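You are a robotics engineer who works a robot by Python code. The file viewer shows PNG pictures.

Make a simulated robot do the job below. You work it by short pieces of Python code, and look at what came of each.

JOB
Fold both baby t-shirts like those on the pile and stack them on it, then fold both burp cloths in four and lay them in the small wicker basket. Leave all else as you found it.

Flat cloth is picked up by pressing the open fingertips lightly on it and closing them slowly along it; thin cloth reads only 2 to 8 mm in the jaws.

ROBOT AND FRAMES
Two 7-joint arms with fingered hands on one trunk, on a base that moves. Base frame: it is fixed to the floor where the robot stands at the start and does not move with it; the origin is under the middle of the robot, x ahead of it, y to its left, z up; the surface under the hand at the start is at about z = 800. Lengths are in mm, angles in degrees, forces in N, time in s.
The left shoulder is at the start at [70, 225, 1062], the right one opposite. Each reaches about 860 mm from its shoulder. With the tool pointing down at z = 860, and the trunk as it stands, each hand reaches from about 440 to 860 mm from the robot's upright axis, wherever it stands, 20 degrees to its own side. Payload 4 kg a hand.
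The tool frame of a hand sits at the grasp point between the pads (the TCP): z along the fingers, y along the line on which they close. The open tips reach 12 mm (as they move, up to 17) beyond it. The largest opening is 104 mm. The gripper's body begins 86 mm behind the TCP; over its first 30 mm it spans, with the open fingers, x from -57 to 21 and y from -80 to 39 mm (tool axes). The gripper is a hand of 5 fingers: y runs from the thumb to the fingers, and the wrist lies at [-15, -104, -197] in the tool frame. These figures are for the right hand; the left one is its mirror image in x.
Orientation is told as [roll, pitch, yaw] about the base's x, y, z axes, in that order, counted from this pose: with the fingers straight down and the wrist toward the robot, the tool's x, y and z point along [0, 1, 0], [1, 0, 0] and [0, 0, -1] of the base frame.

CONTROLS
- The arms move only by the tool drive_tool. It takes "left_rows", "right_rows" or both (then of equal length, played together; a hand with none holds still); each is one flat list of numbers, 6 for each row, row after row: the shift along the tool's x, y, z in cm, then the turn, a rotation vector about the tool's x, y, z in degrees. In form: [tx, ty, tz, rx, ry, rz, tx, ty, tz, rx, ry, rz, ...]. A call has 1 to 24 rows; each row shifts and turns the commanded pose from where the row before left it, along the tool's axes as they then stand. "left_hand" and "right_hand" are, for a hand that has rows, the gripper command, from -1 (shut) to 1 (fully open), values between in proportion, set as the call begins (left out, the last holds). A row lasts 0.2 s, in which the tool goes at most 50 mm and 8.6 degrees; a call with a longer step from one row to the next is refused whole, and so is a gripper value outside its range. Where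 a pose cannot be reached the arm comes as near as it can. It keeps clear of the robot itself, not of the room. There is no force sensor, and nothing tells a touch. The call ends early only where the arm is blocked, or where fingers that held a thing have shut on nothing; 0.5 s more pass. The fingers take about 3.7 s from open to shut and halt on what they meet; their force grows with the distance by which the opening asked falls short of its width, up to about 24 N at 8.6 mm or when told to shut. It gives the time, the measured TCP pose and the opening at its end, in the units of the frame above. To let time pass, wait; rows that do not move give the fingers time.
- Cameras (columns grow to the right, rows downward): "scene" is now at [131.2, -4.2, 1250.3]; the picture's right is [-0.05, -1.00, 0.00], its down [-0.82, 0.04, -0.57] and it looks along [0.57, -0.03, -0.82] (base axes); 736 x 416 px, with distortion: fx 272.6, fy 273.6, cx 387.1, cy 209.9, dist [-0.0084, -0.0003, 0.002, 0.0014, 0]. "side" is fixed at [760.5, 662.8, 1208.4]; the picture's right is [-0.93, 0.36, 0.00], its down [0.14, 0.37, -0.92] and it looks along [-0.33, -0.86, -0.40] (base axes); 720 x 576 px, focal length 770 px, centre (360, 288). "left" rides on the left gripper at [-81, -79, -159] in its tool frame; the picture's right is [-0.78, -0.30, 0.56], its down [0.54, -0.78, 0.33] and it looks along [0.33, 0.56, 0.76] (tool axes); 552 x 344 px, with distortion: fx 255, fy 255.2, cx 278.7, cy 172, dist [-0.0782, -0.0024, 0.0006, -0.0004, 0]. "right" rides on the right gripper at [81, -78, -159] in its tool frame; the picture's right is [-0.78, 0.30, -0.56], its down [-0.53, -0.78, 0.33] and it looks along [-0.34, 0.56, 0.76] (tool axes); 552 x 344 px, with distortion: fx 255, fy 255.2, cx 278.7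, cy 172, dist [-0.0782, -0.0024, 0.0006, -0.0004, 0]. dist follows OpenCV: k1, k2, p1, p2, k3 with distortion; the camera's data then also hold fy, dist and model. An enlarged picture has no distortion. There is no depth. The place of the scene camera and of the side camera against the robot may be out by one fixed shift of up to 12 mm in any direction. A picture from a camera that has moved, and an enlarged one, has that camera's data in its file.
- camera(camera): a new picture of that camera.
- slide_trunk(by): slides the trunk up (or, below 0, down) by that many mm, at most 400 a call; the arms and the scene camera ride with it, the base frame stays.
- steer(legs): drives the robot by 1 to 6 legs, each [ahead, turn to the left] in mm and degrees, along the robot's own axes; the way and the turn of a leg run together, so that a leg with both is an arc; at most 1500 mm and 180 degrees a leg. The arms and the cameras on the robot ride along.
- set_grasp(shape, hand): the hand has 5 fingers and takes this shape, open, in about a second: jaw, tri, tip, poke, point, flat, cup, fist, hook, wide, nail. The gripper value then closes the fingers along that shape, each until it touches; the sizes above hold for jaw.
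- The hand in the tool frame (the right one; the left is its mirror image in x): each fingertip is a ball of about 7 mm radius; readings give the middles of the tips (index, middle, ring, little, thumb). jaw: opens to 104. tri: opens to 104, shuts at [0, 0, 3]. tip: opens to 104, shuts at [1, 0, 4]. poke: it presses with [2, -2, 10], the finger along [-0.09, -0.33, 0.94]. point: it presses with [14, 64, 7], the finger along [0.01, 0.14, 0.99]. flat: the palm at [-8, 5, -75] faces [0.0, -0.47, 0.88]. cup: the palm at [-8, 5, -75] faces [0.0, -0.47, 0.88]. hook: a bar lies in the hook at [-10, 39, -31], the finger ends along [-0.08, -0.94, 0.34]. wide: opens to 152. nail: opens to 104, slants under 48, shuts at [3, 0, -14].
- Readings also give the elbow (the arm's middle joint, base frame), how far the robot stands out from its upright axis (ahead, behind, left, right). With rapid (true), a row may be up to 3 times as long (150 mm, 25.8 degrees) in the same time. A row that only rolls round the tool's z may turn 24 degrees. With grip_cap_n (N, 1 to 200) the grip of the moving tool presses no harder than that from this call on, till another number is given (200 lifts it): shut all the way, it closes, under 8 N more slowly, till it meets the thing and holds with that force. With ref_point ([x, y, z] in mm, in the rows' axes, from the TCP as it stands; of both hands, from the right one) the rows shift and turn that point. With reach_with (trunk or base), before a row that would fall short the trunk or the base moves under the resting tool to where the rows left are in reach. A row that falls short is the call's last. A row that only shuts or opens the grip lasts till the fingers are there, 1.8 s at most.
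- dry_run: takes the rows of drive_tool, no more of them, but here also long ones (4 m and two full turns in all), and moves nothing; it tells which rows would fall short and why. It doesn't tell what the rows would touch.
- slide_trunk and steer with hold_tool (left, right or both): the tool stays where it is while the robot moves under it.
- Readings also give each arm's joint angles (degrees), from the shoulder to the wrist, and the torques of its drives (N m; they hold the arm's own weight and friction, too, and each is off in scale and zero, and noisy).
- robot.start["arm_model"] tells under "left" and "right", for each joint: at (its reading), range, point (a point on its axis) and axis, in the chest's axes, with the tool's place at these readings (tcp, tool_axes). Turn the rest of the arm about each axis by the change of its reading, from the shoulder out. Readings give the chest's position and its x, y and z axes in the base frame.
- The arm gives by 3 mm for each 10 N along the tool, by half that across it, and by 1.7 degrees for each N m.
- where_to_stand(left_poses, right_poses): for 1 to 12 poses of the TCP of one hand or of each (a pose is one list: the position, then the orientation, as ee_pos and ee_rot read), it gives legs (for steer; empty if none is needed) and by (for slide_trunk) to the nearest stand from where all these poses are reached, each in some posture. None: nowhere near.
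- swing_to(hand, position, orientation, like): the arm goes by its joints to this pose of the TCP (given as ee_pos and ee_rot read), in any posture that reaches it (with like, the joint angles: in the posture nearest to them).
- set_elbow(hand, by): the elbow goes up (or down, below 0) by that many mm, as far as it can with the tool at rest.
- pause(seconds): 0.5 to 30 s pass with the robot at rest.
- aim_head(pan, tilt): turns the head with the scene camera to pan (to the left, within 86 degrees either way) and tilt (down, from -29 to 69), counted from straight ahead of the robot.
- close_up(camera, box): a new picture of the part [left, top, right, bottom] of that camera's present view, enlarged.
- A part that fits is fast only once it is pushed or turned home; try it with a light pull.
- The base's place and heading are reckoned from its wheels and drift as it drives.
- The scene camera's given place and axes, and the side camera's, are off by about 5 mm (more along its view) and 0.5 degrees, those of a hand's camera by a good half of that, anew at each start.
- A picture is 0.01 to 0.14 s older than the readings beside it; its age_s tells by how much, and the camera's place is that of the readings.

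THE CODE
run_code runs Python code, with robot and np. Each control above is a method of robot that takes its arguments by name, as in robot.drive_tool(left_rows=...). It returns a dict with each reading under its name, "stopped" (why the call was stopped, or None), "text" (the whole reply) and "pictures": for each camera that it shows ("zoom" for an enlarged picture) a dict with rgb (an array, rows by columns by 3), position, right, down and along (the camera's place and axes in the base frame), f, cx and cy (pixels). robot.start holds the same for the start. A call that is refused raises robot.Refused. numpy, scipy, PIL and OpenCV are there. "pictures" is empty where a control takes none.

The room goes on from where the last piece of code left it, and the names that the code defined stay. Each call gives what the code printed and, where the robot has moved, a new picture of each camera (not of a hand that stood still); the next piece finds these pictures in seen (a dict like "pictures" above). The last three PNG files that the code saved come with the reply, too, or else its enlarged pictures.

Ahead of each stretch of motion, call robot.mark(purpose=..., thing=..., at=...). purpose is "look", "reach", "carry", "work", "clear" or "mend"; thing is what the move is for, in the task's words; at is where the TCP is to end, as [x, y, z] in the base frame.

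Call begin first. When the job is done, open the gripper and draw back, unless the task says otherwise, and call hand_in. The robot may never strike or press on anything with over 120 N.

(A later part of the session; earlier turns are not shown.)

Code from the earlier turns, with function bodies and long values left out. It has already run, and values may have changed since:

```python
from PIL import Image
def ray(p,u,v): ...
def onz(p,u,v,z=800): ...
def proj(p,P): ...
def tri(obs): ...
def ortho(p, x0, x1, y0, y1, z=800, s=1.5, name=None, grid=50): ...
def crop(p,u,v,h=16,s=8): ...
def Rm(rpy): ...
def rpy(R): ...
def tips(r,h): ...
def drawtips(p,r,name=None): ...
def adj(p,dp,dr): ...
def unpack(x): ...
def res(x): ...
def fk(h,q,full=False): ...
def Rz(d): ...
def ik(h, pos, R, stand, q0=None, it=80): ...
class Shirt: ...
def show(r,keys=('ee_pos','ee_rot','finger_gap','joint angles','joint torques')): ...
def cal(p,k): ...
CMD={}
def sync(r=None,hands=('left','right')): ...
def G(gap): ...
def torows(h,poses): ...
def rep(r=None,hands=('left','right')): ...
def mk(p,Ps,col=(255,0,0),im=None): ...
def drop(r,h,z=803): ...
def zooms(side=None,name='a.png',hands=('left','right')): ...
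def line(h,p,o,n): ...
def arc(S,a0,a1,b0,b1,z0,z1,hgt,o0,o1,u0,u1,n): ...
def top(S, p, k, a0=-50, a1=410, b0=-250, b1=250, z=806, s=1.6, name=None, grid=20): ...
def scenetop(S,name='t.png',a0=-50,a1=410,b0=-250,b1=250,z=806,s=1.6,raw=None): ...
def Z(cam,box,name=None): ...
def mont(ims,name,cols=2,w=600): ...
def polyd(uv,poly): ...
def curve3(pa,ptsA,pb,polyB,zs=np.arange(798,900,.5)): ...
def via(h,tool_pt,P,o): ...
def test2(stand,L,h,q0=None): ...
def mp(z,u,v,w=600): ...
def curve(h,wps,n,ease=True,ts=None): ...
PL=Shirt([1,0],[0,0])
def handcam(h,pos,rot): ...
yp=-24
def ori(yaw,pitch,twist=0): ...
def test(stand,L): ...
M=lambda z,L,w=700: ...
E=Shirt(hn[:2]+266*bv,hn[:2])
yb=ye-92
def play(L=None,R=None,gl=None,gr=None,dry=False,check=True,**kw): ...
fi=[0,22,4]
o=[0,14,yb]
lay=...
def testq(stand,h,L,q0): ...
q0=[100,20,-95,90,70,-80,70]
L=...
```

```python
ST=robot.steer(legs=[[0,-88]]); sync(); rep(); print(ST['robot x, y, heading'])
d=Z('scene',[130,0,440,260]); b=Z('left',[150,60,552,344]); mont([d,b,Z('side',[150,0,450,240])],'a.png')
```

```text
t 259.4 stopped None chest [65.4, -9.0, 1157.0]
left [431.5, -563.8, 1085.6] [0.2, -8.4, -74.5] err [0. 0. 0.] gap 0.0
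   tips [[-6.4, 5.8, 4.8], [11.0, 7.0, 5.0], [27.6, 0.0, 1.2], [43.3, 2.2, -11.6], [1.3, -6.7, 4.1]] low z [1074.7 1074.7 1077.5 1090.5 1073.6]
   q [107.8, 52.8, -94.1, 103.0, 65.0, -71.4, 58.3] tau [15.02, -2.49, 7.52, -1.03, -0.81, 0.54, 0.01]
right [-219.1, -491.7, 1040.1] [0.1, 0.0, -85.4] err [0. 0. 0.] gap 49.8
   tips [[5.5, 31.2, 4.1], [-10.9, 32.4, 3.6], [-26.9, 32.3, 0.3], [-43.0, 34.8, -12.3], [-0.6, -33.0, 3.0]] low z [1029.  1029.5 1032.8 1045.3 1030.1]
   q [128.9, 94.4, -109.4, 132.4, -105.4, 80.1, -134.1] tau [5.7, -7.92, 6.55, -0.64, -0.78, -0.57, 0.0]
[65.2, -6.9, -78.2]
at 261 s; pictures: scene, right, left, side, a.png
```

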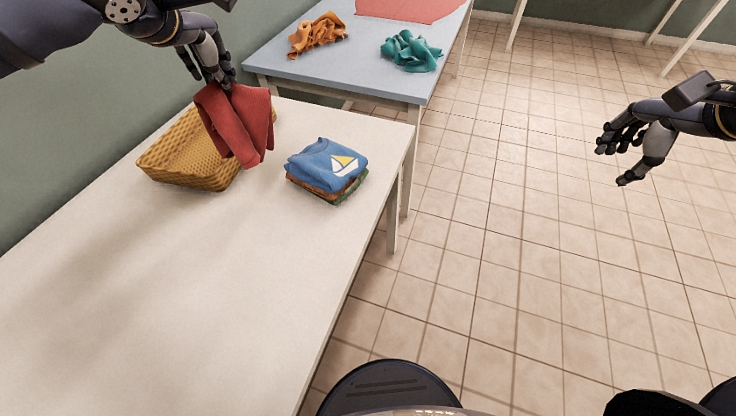

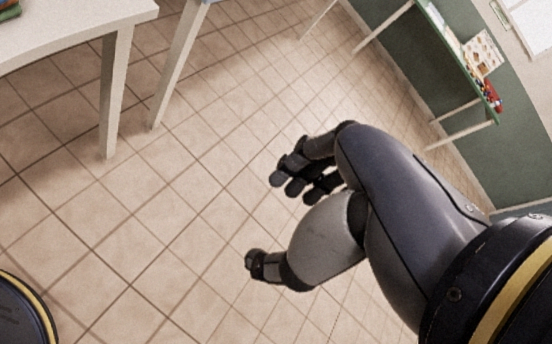

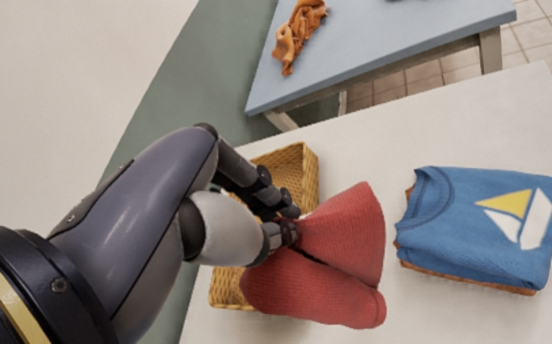

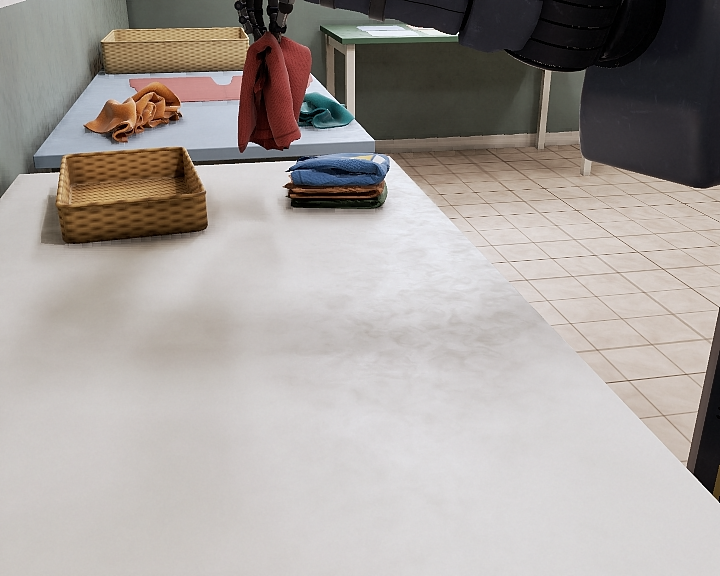

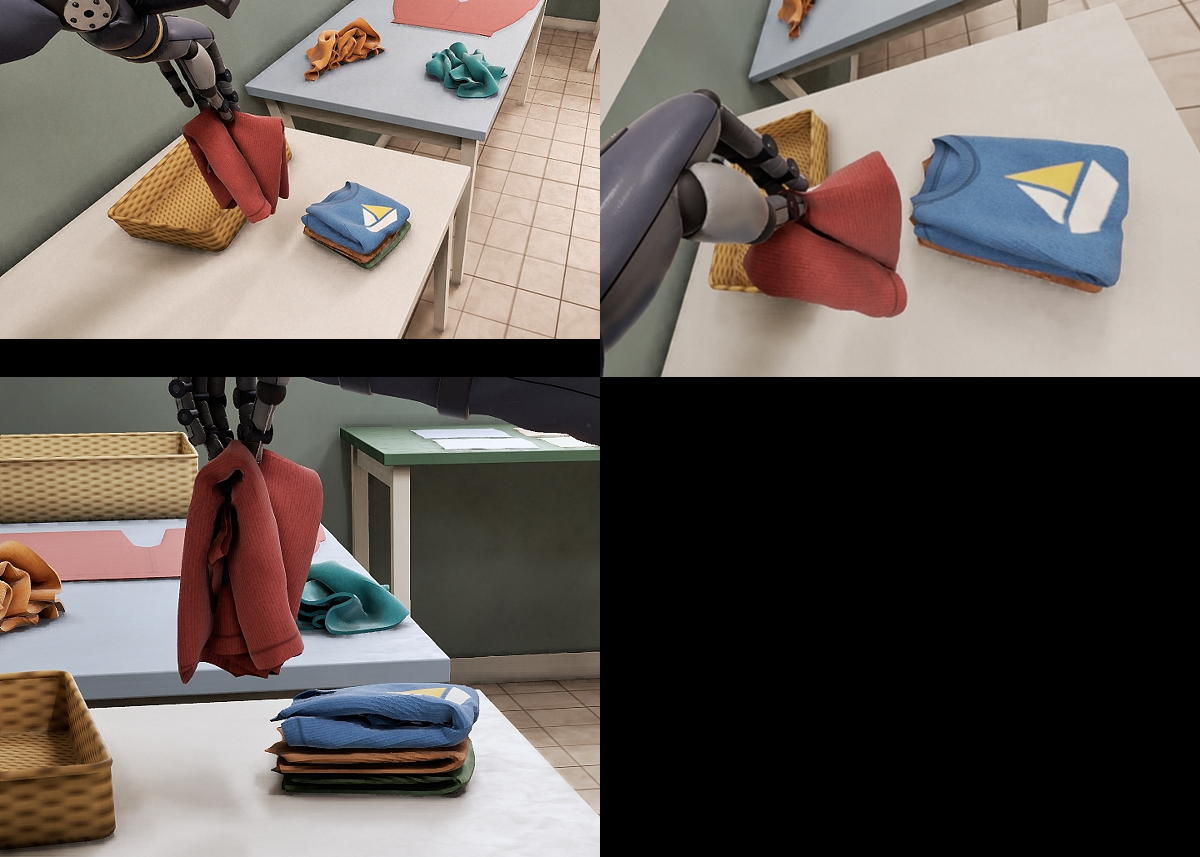

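```python
b=Z('left',[230,160,410,340]); d=Z('scene',[180,70,290,180]); a=Z('side',[215,20,335,165]); mont([b,d,a],'a.png',cols=3,w=520)
zp2=Z('scene',[270,125,380,215]); zl2=Z('left',[380,150,552,310]); mont([zp2,zl2],'b.png',w=700)
a1=top(PL,zp2,'scene',a0=-120,a1=120,b0=-120,b1=120,z=860,s=2.2); a2=top(PL,zl2,'left',a0=-120,a1=120,b0=-120,b1=120,z=860,s=2.2)
Image.fromarray(np.hstack([a1,a2])).save('t.png')
```

```text
at 261 s; pictures: a.png, b.png, t.png
```

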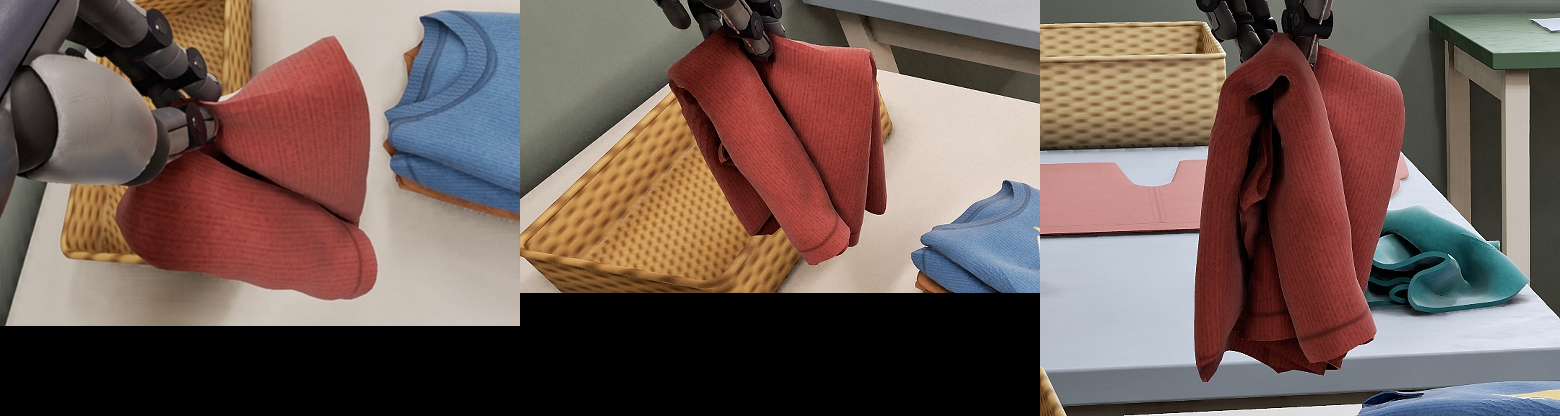

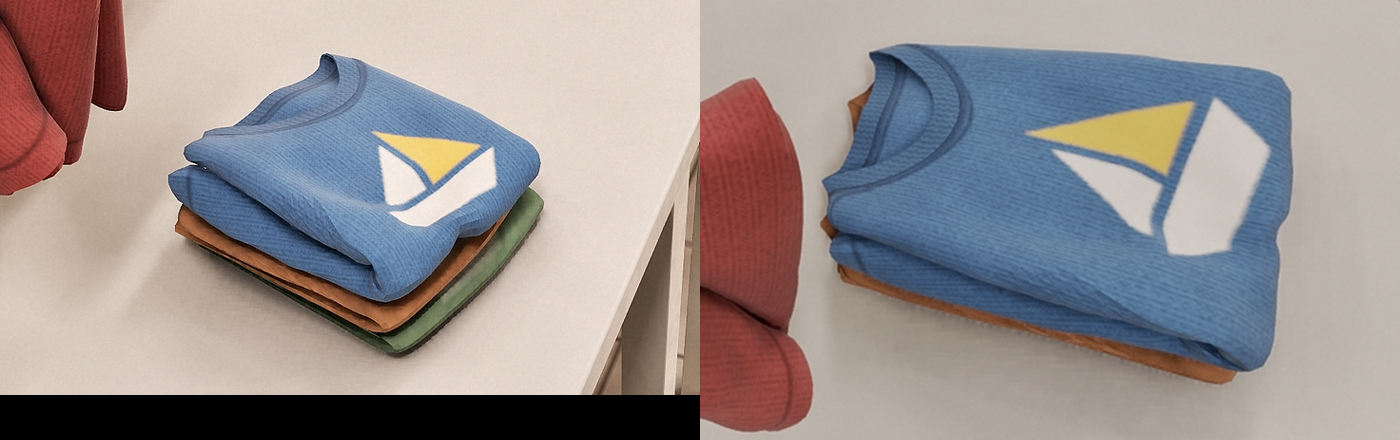

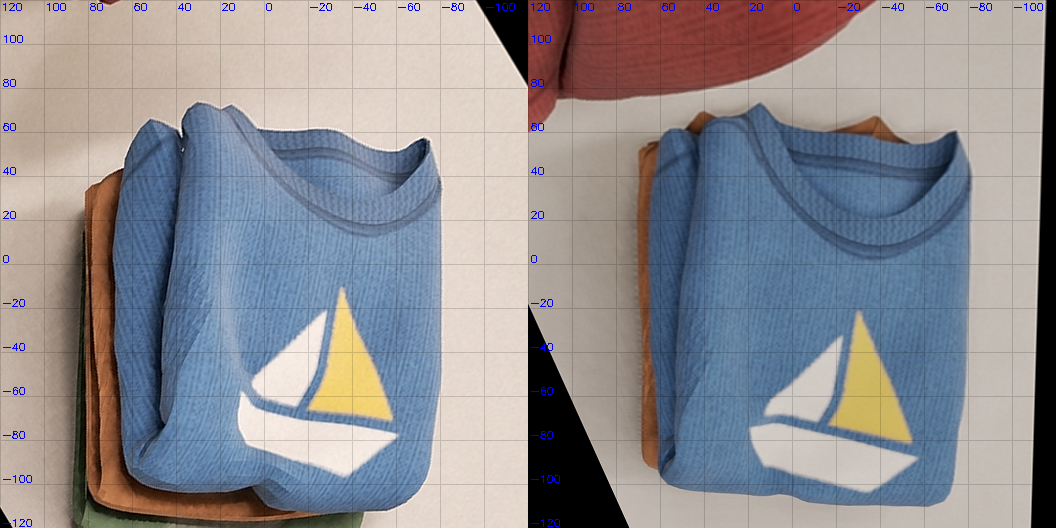

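```python
cb,cd,ca=cal(b,'left'),cal(d,'scene'),cal(a,'side')
T=np.array(ST['left_ee_pos']); Hh=Shirt([1,0],[0,0]); Hh.H=T[:2]; yw=np.radians(ST['left_ee_rot'][2]); Hh.b=np.array([np.cos(yw),np.sin(yw)]); Hh.a=np.array([-Hh.b[1],Hh.b[0]])
m=lambda z,u,v:mp(z,u,v,520)
for n,o_ in {'lobeL':[(cb,*m(b,362,290)),(cd,*m(d,292,264))],'lobeR':[(cb,*m(b,360,225)),(cd,*m(d,333,246))],'chestL':[(cd,*m(d,232,236)),(ca,*m(a,166,380))],'topL':[(cb,*m(b,118,212)),(cd,*m(d,149,72))],'topR':[(cb,*m(b,331,37)),(cd,*m(d,350,50))],'chestR':[(cd,*m(d,360,214)),(ca,*m(a,280,372))]}.items():
    P,e=tri(o_); print(n,Hh.ab(P).round(0),round(P[2]-T[2]),e)
for n,p,q in [('sail',(372,131),(326,134)),('collarR',(327,54),(170,53)),('collarL',(205,131),(123,180)),('hull',(497,186),(568,150))]:
    P,e=tri([(cal(zp2,'scene'),*mp(zp2,*p,700)),(cal(zl2,'left'),*mp(zl2,*q,700))]);print(n,PL.ab(P).round(0),P[2].round(0),e)
```

```text
lobeL [ 11. -68.] -146 [4.7, 4.7]
lobeR [ -4. -33.] -164 [0.0, 0.0]
chestL [84. -3.] -171 [1.7, 1.7]
topL [ 56. -25.] -7 [0.7, 0.7]
topR [-63.   8.] -22 [0.5, 0.5]
chestR [-11.  31.] -188 [0.2, 0.2]
sail [-24. -23.] 876.0 [0.1, 0.1]
collarR [-78.  61.] 854.0 [1.4, 1.4]
collarL [14. 72.] 860.0 [0.1, 0.1]
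hull [ -31. -102.] 868.0 [0.2, 0.2]
at 261 s; pictures: none, as the robot has not moved
```

```python
PL.H=PL.H-8*PL.a-15*PL.b
W1=[(PL.P(10,112,1070),ori(yp,-14,-32)),(PL.P(-14,104,1034),ori(yp,-19,-16)),(PL.P(-12,72,1021),ori(yp,-21,-15)),(PL.P(-8,35,1010),ori(yp,-23,-14))]
W2=[(PL.P(-4,0,996),ori(yp,-25,-13)),(PL.P(0,-32,972),ori(yp,-27,-11)),(PL.P(1,-56,942),ori(yp,-29,-9)),(PL.P(1,-72,910),ori(yp,-31,-7)),(PL.P(1,-78,892),ori(yp,-32,-6))]
t=play(curve('left',W1+W2,22),dry=True); print(t)
if t.startswith('every'):
    play(curve('left',W1,15)); rep(hands=['left'])
    mont([Z('left',[200,100,500,344]),Z('scene',[220,60,400,220]),Z('side',[230,60,410,220])],'a.png')
```

```text
every row is in reach
left fingertips at the last pose, as now bent (base frame): [[242.0, -585.0, 890.0], [253.0, -570.0, 892.0], [254.0, -552.0, 893.0], [256.0, -537.0, 906.0], [237.0, -573.0, 885.0]]
t 264.6 stopped None chest [64.9, -9.1, 1156.5]
left [339.7, -629.7, 1010.0] [5.9, -22.3, -39.2] err [0.3 0.3 0. ] gap 0.0
   tips [[-6.4, 5.8, 4.8], [11.0, 7.0, 5.0], [27.6, 0.0, 1.2], [43.3, 2.2, -11.6], [2.6, -6.7, 4.3]] low z [1000.2 1002.1 1004.5 1018.6  996.7]
   q [99.7, 16.2, -104.4, 83.7, 44.9, -101.3, 103.0] tau [19.42, -0.73, 6.33, -1.43, -1.14, -0.37, -0.01]
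at 265 s; pictures: scene, left, side, a.png
```

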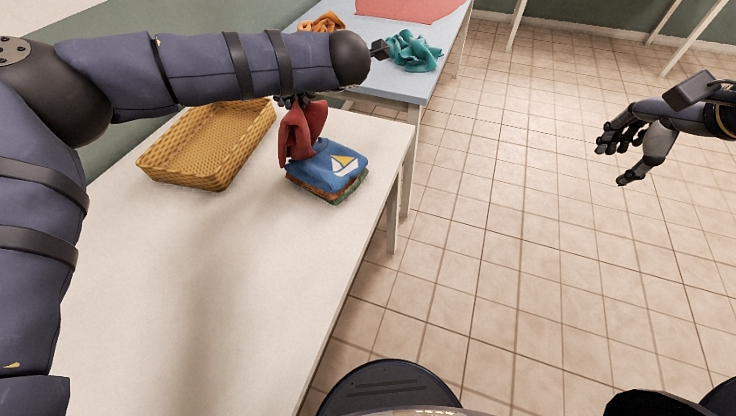

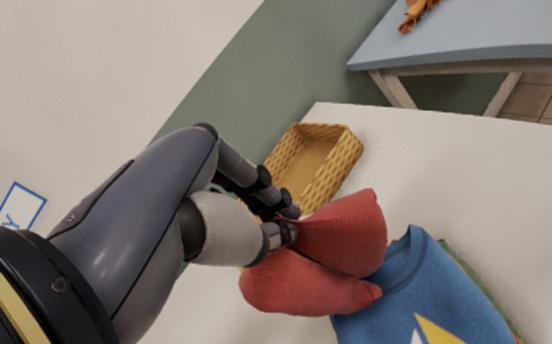

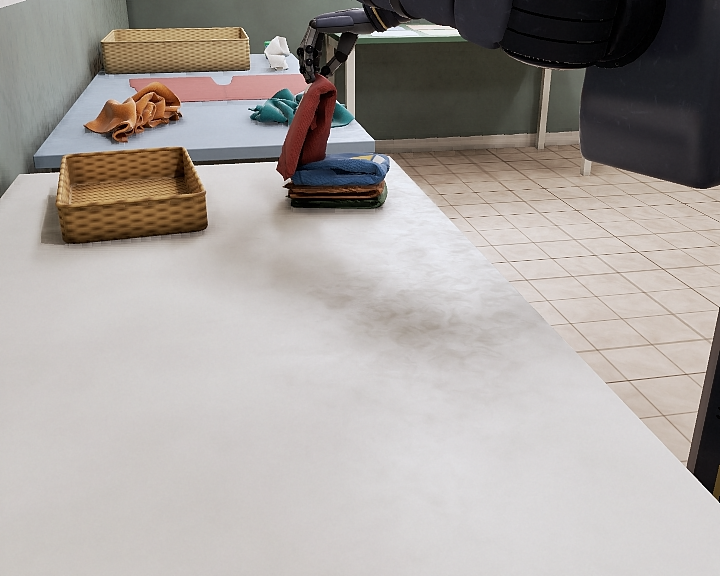

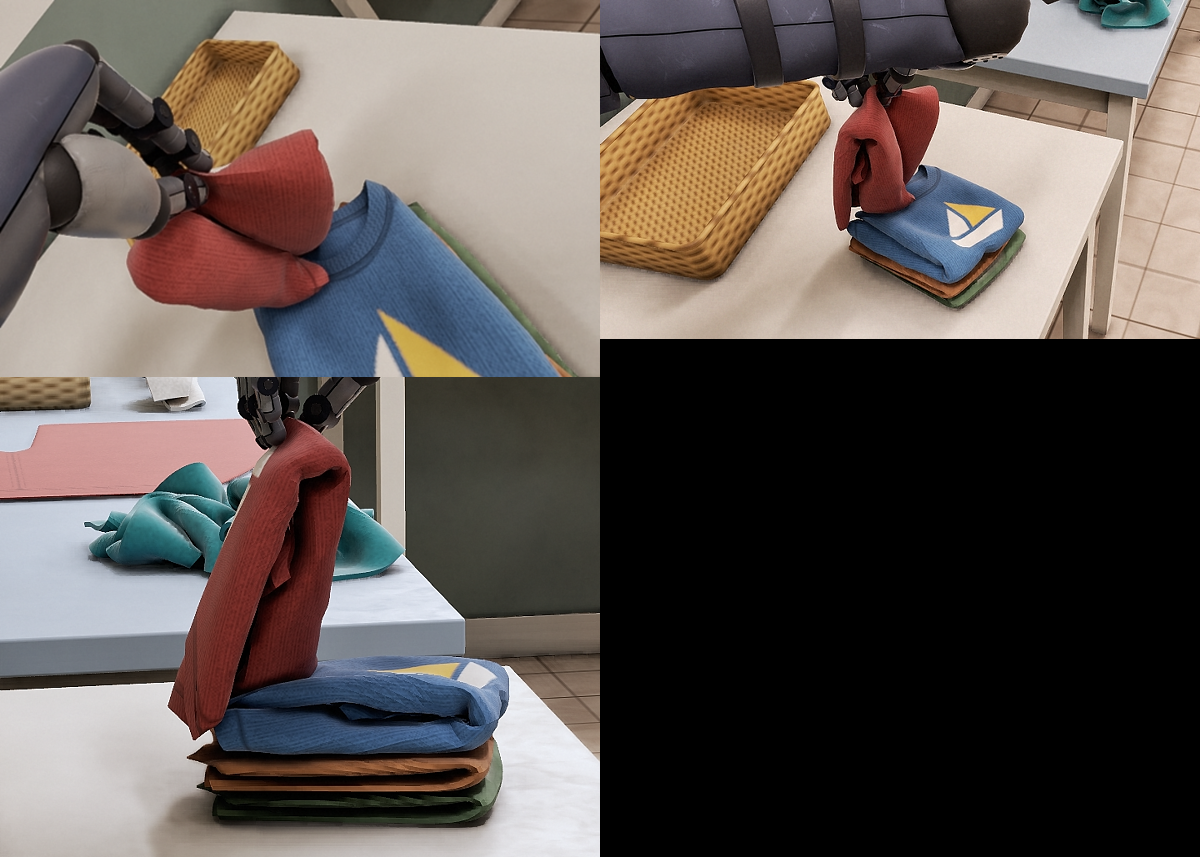

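```python
play(curve('left',[(PL.P(-26,10,1000),ori(yp,-24,-18)),(PL.P(-32,-22,978),ori(yp,-27,-16))],8)); rep(hands=['left'])
mont([Z('left',[200,100,500,344]),Z('scene',[250,80,390,215]),Z('side',[250,80,410,220])],'a.png')
```

```text
t 267.0 stopped None chest [65.0, -9.2, 1156.3]
left [277.7, -628.6, 978.2] [8.2, -26.0, -41.7] err [0.1 0.1 0.2] gap 0.0
   tips [[-6.4, 5.8, 4.8], [11.0, 7.0, 5.0], [27.6, 0.0, 1.2], [43.3, 2.2, -11.6], [2.6, -6.7, 4.3]] low z [968.7 971.2 973.7 988.  964.8]
   q [96.2, 6.2, -106.9, 79.9, 42.4, -104.8, 107.1] tau [19.81, -0.7, 6.32, -0.89, -0.95, -0.49, 0.01]
at 267 s; pictures: scene, left, side, a.png
```

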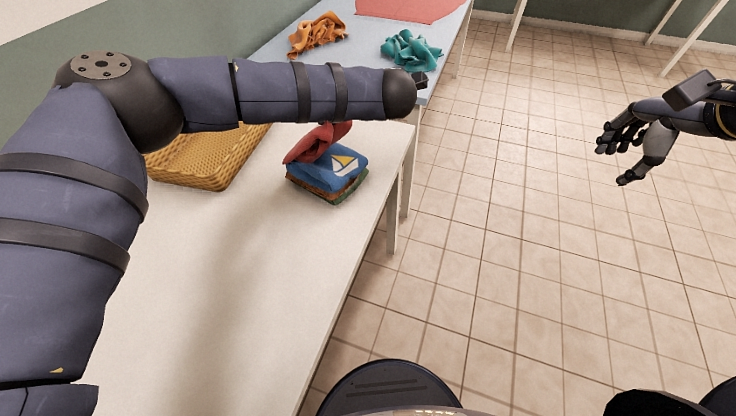

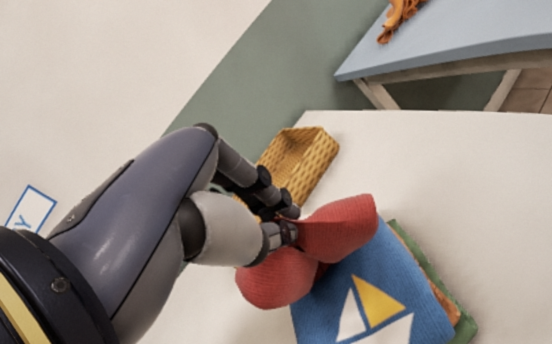

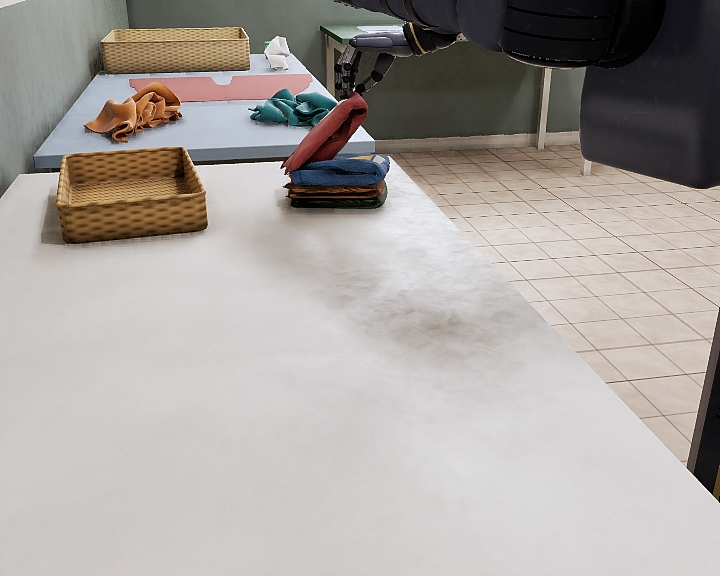

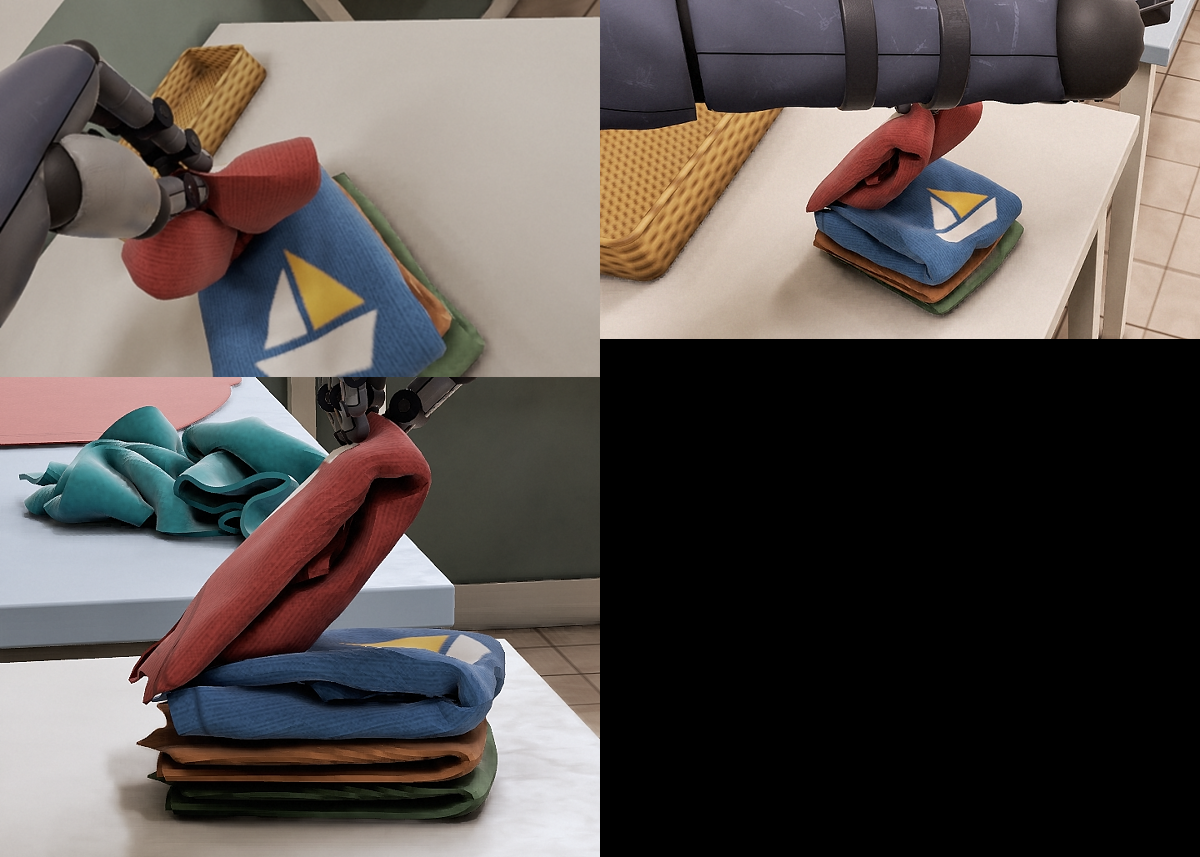

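```python
rep()
import inspect
print(CMD)
a=robot.camera(camera='scene'); b=robot.camera(camera='side'); c=robot.camera(camera='left')
from PIL import Image
Image.fromarray(a['pictures']['scene']['rgb']).save('a.png')
Image.fromarray(b['pictures']['side']['rgb']).save('b.png')
Image.fromarray(c['pictures']['left']['rgb']).save('c.png')
```

```text
t 267.0 stopped None chest [65.0, -9.2, 1156.3]
left [277.7, -628.6, 978.2] [8.2, -26.0, -41.7] err [0.1 0.1 0.2] gap 0.0
   tips [[-6.4, 5.8, 4.8], [11.0, 7.0, 5.0], [27.6, 0.0, 1.2], [43.3, 2.2, -11.6], [2.6, -6.7, 4.3]] low z [968.7 971.2 973.7 988.  964.8]
   q [96.2, 6.2, -106.9, 79.9, 42.4, -104.8, 107.1] tau [19.81, -0.7, 6.32, -0.89, -0.95, -0.49, 0.01]
right [-219.0, -492.1, 1039.8] [0.1, 0.0, -85.4] err [ 0.1 -0.4 -0.3] gap 49.8
   tips [[5.5, 31.2, 4.1], [-10.9, 32.4, 3.6], [-26.9, 32.3, 0.3], [-43.0, 34.8, -12.3], [-0.6, -33.0, 3.0]] low z [1028.7 1029.2 1032.5 1045.  1029.8]
   q [128.9, 94.4, -109.4, 132.4, -105.3, 80.2, -134.1] tau [6.02, -7.55, 6.8, -0.99, -0.62, -0.58, -0.08]
{'left': (array([ 277.56516778, -628.72906673,  978.        ]), array([[ 0.61534226,  0.67033114,  0.41474096],
       [ 0.7782639 , -0.6001733 , -0.18465457],
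       [ 0.12513674,  0.43640368, -0.89100652]])), 'right': (array([-219.1, -491.7, 1040.1]), array([[ 9.96777360e-01,  8.01989243e-02,  1.73970645e-03],
       [ 8.01988022e-02, -9.96778878e-01,  1.39973458e-04],
       [ 1.74532837e-03,  1.08420217e-19, -9.99998477e-01]]))}
at 267 s; pictures: a.png, b.png, c.png
```

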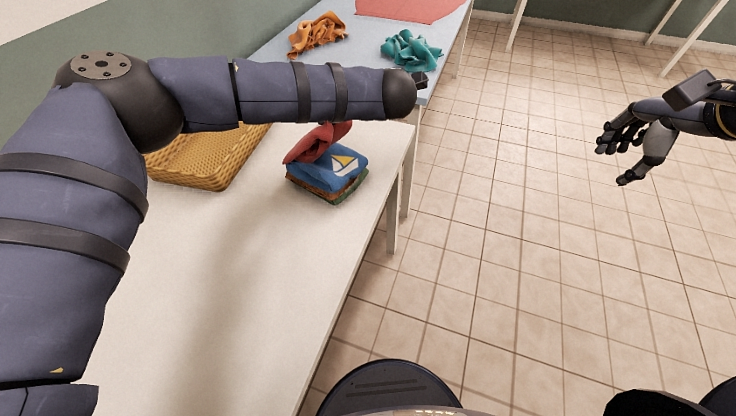

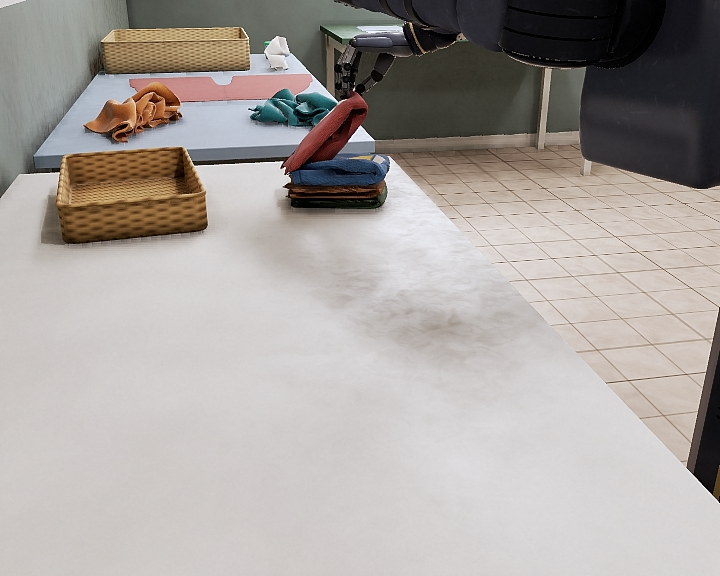

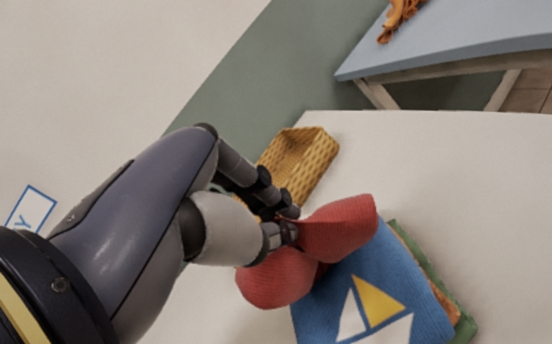

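```python
z1=Z('side',[250,50,430,220]); z2=Z('scene',[260,100,400,220]); z3=Z('left',[200,150,500,344])
mont([z1,z2,z3],'m.png',2,700)
print(PL.H,PL.a,PL.b,PL.yaw)
```

```text
[ 310.67874042 -608.44381824] [0.40673664 0.91354546] [ 0.91354546 -0.40673664] -24
at 267 s; pictures: m.png
```

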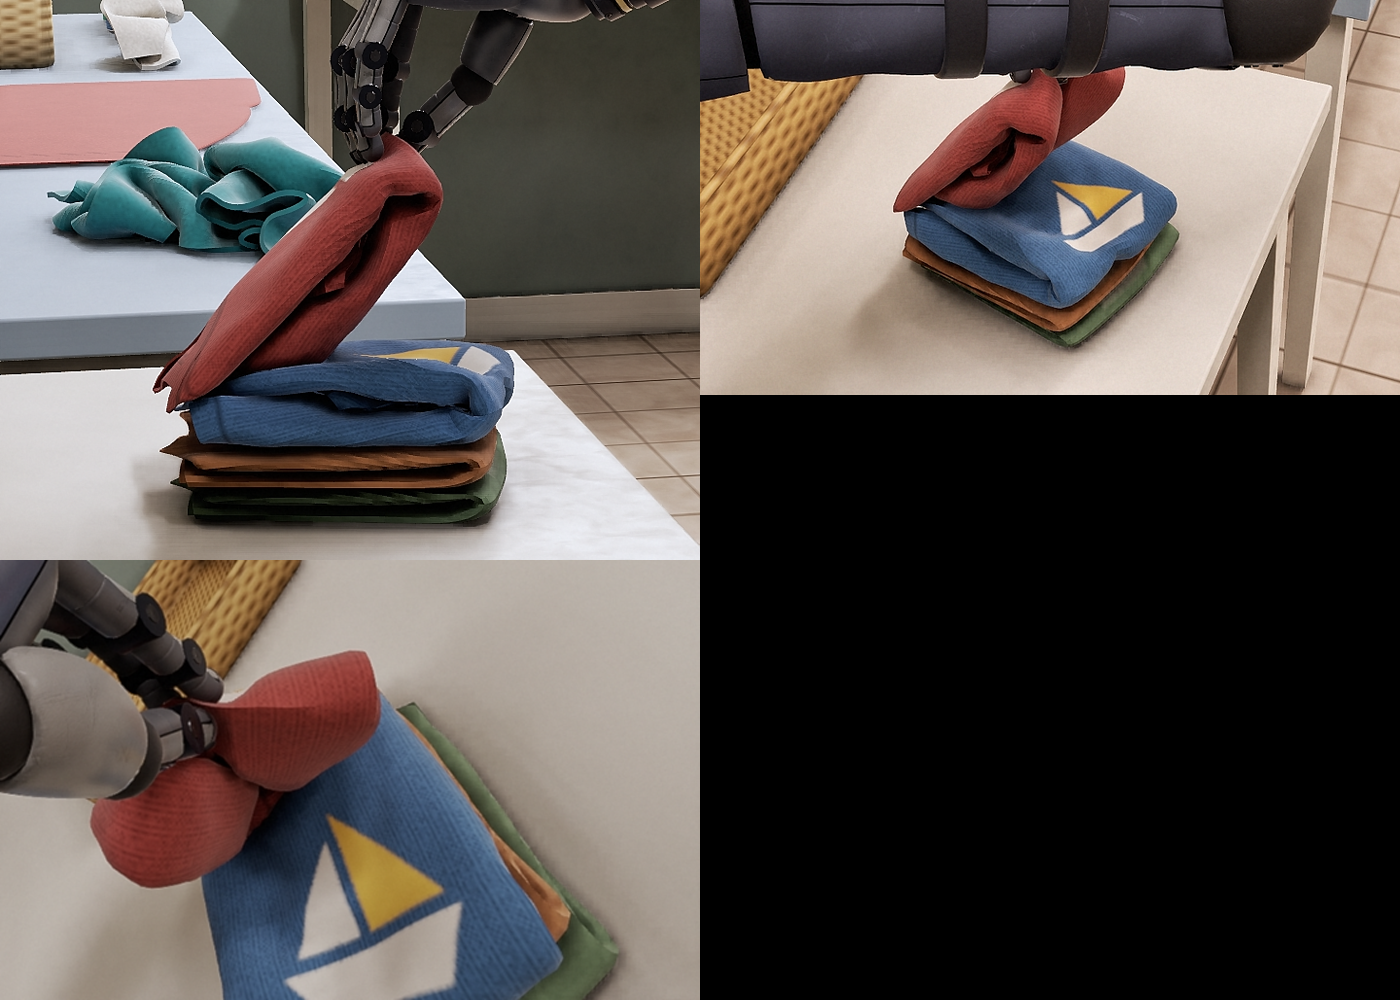

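```python
robot.mark(purpose='carry',thing='red t-shirt',at=list(PL.P(-3,-74,915)))
Lw=curve('left',[(PL.P(-15,-52,947),ori(yp,-29,-11)),(PL.P(-4,-72,917),ori(yp,-31,-7))],7)
play(L=Lw); rep(['left'])
z1=Z('side',[250,50,430,220]); z2=Z('scene',[260,100,400,220]); z3=Z('left',[150,100,500,344])
mont([z1,z2,z3],'m.png',2,700)
```

```text
Traceback (most recent call last):
  File "code97", line 3, in <module>
    play(L=Lw); rep(['left'])
                ~~~^^^^^^^^^^
  File "code10", line 49, in rep
    print('t',r['clock'],'stopped',r['stopped'],'chest',r['chest position'])
              ~^^^^^^^^^
TypeError: list indices must be integers or slices, not str
at 270 s; pictures: scene, left, side
```

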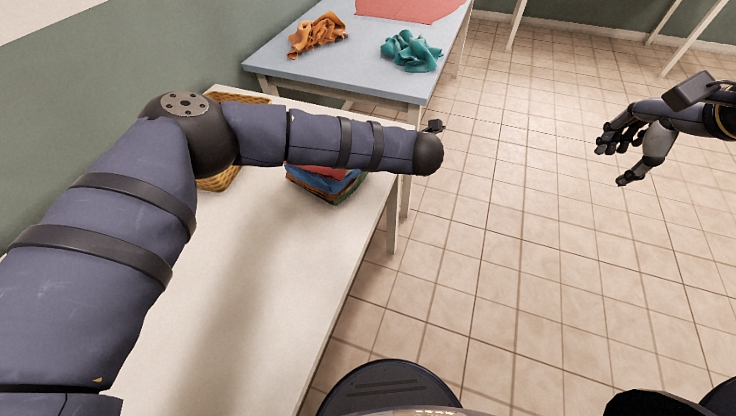

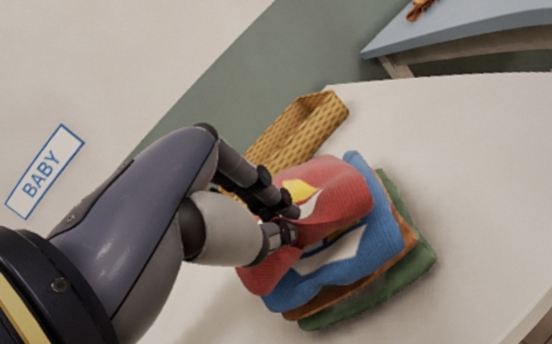

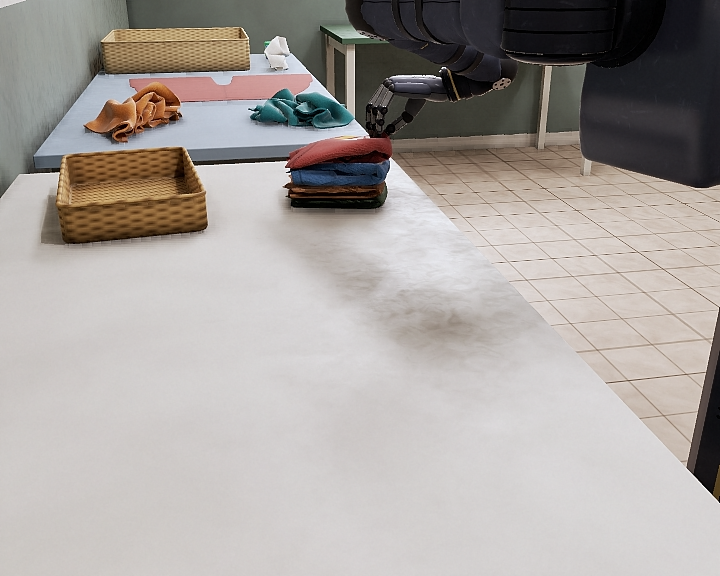

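```python
rep(hands=['left'])
z1=Z('side',[260,90,430,220]); z3=Z('left',[200,120,480,344]); z2=Z('scene',[270,140,390,220])
pl=robot.camera(camera='left')['pictures']['left']
t=top(PL,z3,'left',-140,140,-150,150,890,2.2)
mont([z1,z3,z2,t],'m.png',2,700)
```

```text
t 269.8 stopped None chest [65.1, -9.1, 1157.1]
left [242.3, -582.2, 916.6] [4.6, -30.8, -32.4] err [-1.   0.6 -0.4] gap 0.0
   tips [[-6.4, 5.8, 4.8], [11.0, 7.0, 5.0], [27.6, 0.0, 1.2], [43.3, 2.2, -11.6], [2.6, -6.7, 4.3]] low z [908.  909.7 910.5 923.6 902.7]
   q [89.0, -1.0, -111.3, 80.3, 41.7, -115.3, 124.2] tau [17.8, -1.41, 5.63, -0.47, -0.86, -0.74, 0.06]
at 270 s; pictures: m.png
```

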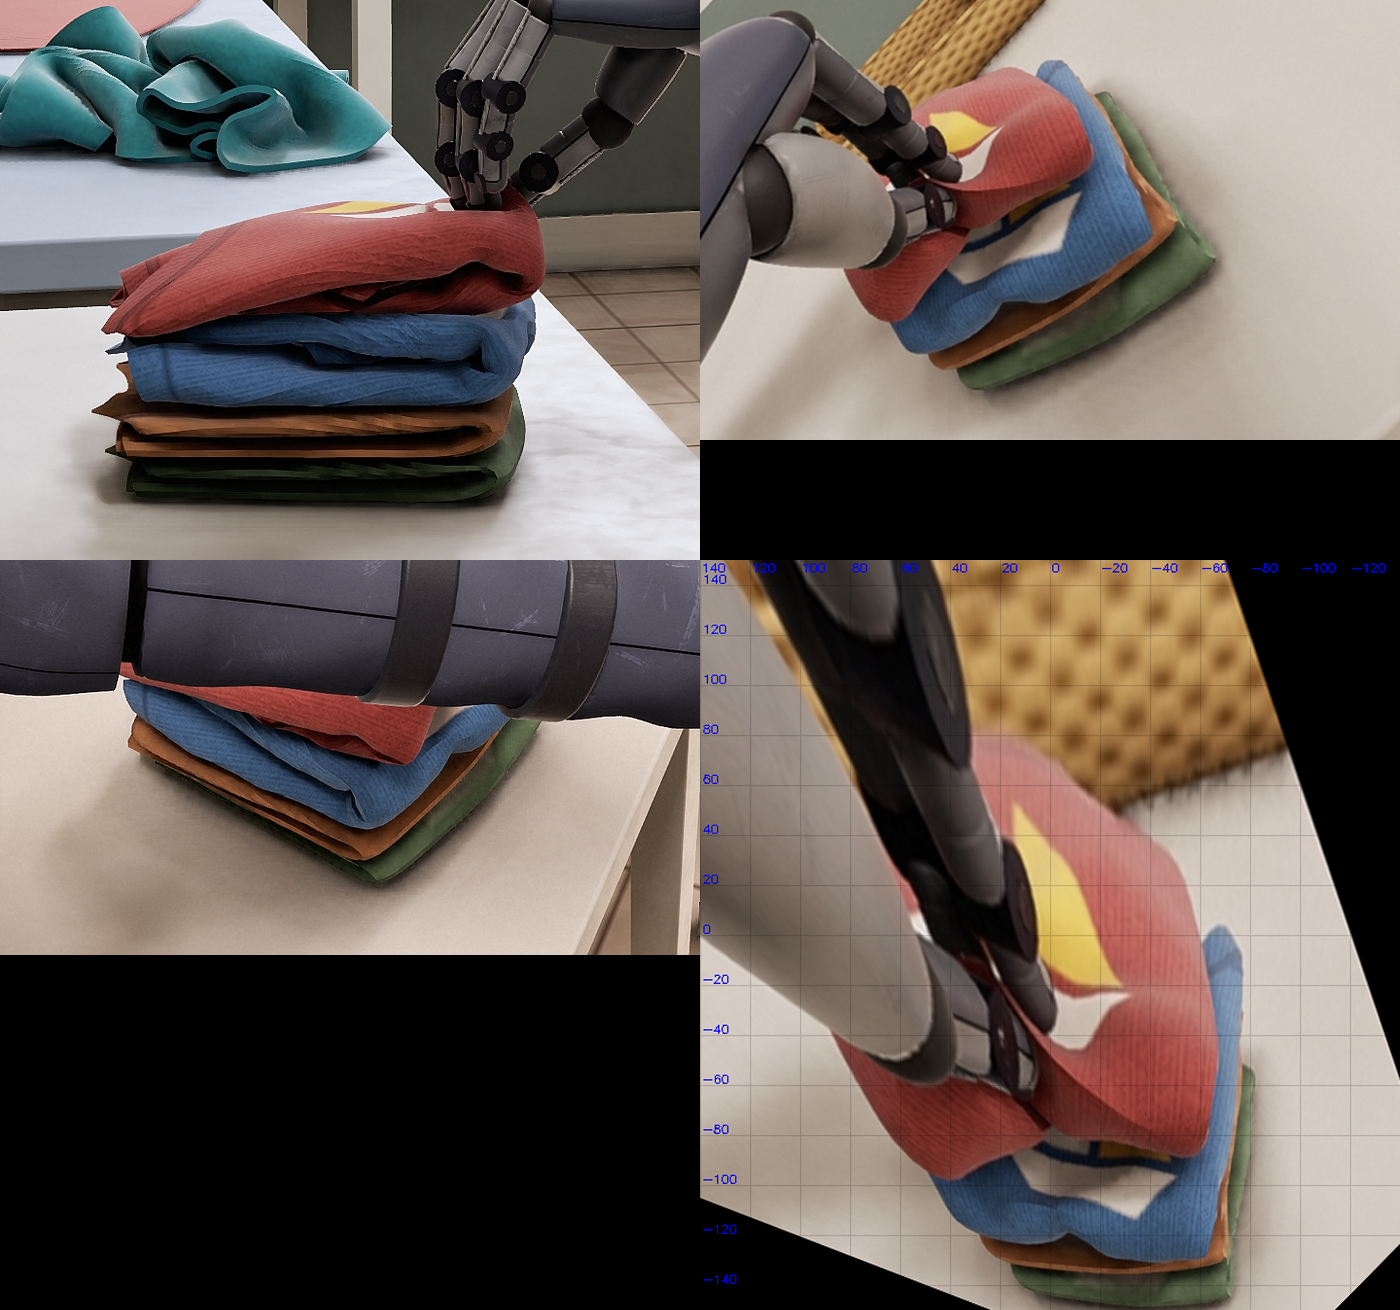

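```python
robot.mark(purpose='carry',thing='red t-shirt',at=list(PL.P(-3,-75,899)))
o=ori(yp,-31,-7)
play(L=line('left',PL.P(-3,-75,899),o,3))
robot.mark(purpose='clear',thing='red t-shirt',at=list(PL.P(-3,-115,975)))
play(L=line('left',PL.P(-3,-76,901),o,5),gl=28,grip_cap_n=200)
play(L=curve('left',[(PL.P(-3,-92,922),o),(PL.P(-3,-115,975),ori(yp,-24,-9))],5),gl=34)
rep(hands=['left'])
z1=Z('side',[260,90,430,220]); z3=Z('left',[180,120,500,344]); z2=Z('scene',[270,120,400,220])
t=top(PL,z3,'left',-140,140,-150,150,895,2.2)
mont([z1,z3,z2,t],'m.png',2,700)
```

```text
t 274.4 stopped None chest [65.0, -9.1, 1157.1]
left [203.6, -564.3, 974.6] [3.9, -23.7, -33.8] err [-0.8  0.1 -0.4] gap 35.0
   tips [[-6.1, 24.0, 3.7], [10.7, 23.4, 3.1], [27.6, 24.3, 1.1], [43.3, 27.5, -11.9], [0.5, -24.7, 3.1]] low z [973.5 974.8 978.1 992.2 954.9]
   q [98.8, -2.1, -107.8, 85.2, 55.4, -114.6, 124.7] tau [17.61, -0.22, 5.86, -1.34, -0.83, -0.66, 0.02]
at 274 s; pictures: scene, left, side, m.png
```

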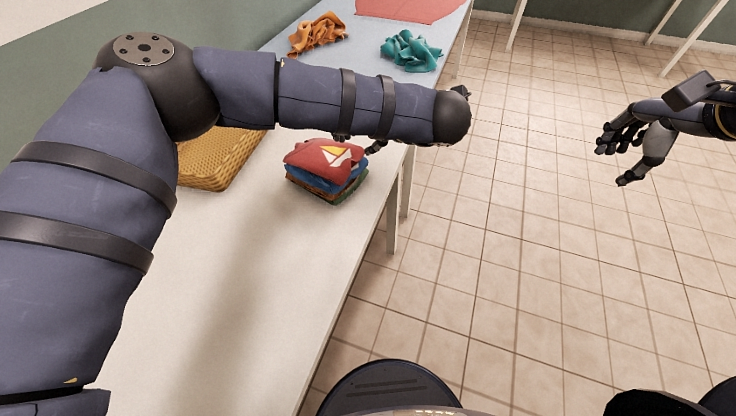

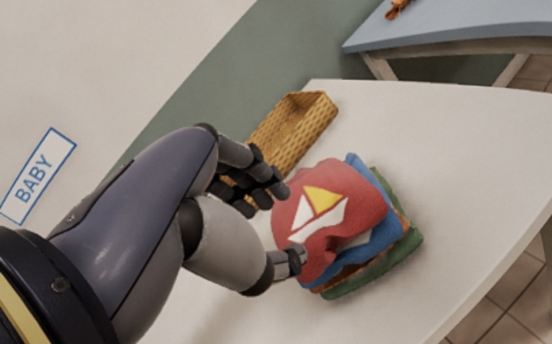

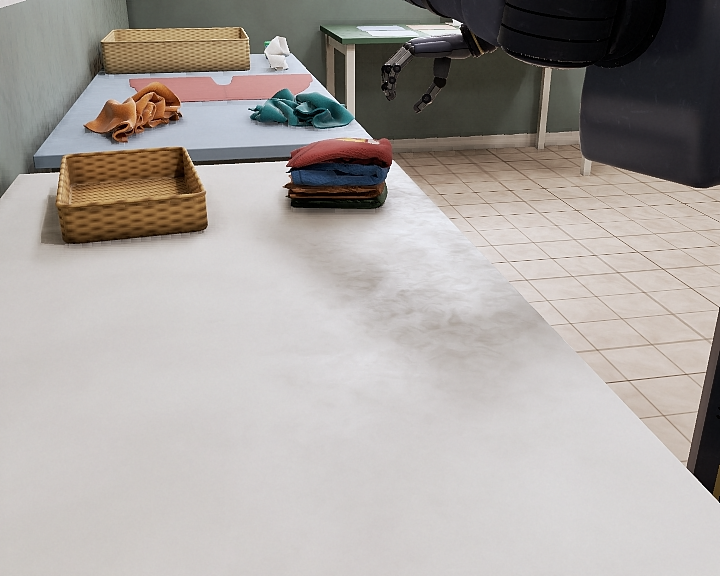

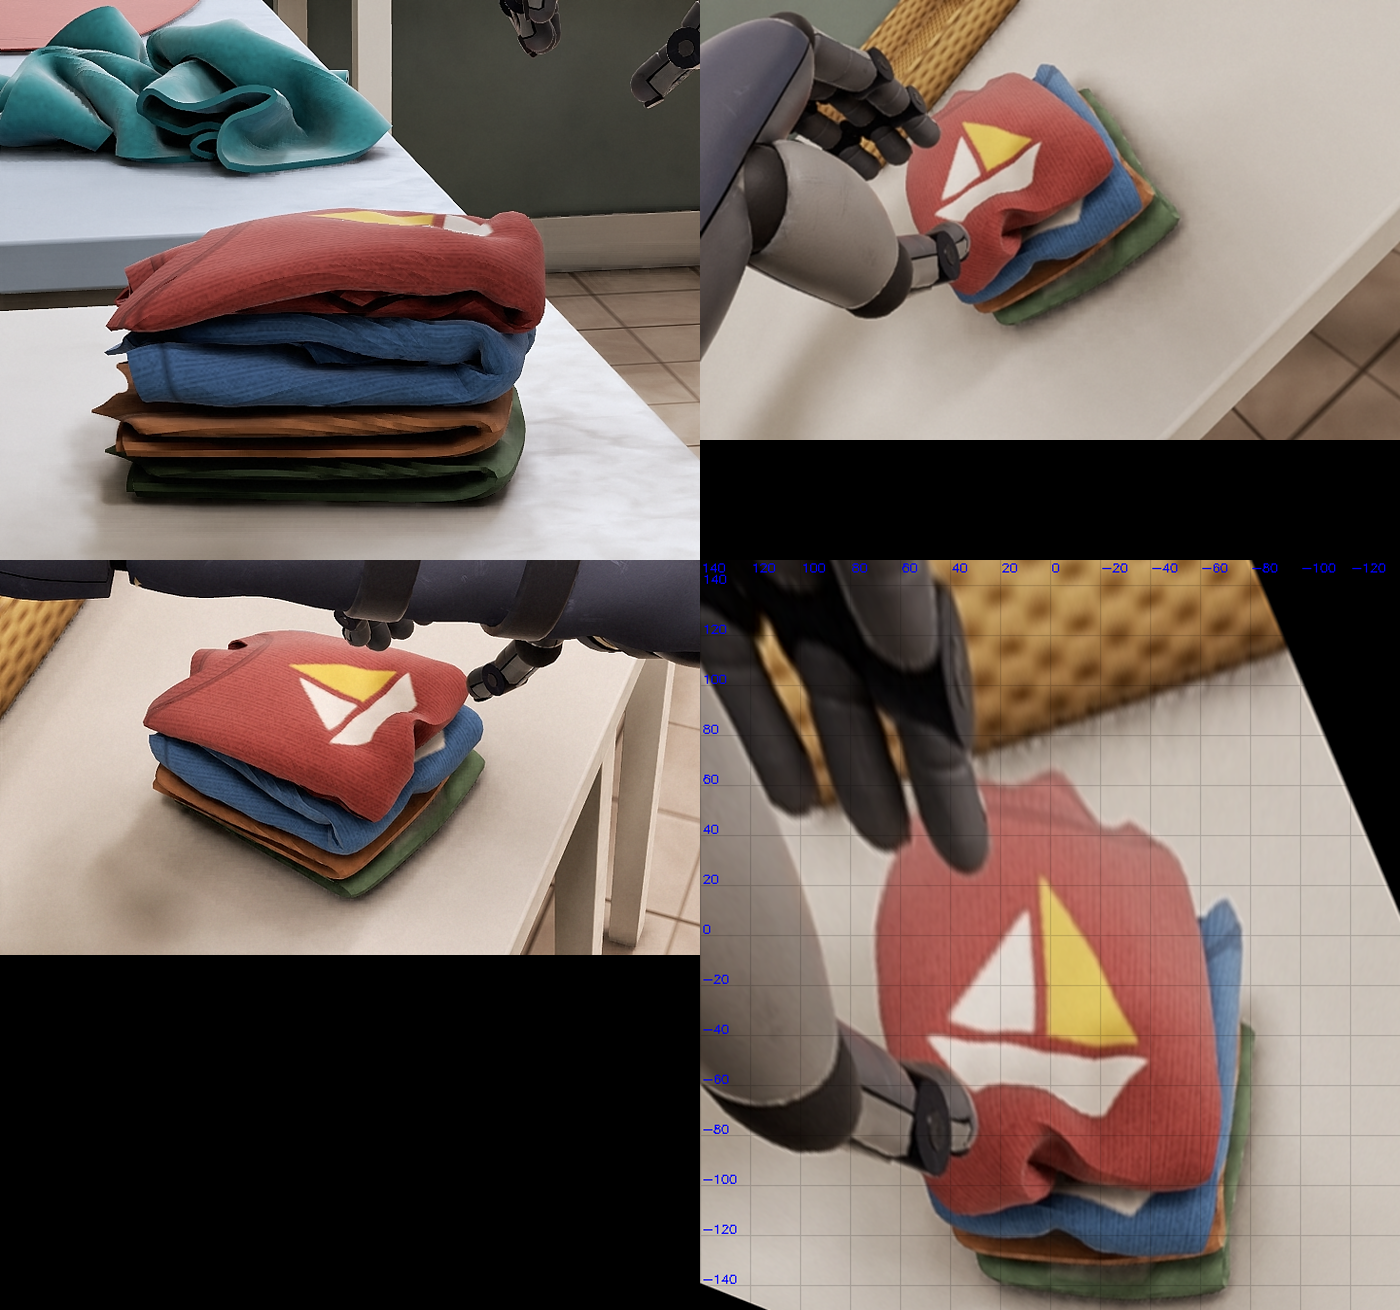

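```python
z1=Z('side',[278,125,402,215],'a.png'); z2=Z('scene',[275,128,378,212],'b.png')
print(z1['rgb'].shape)
# heights by triangulating the sail tip / hull
p3=Z('left',[240,130,460,320],'c.png')
```

```text
(576, 720, 3)
at 274 s; pictures: a.png, b.png, c.png
```

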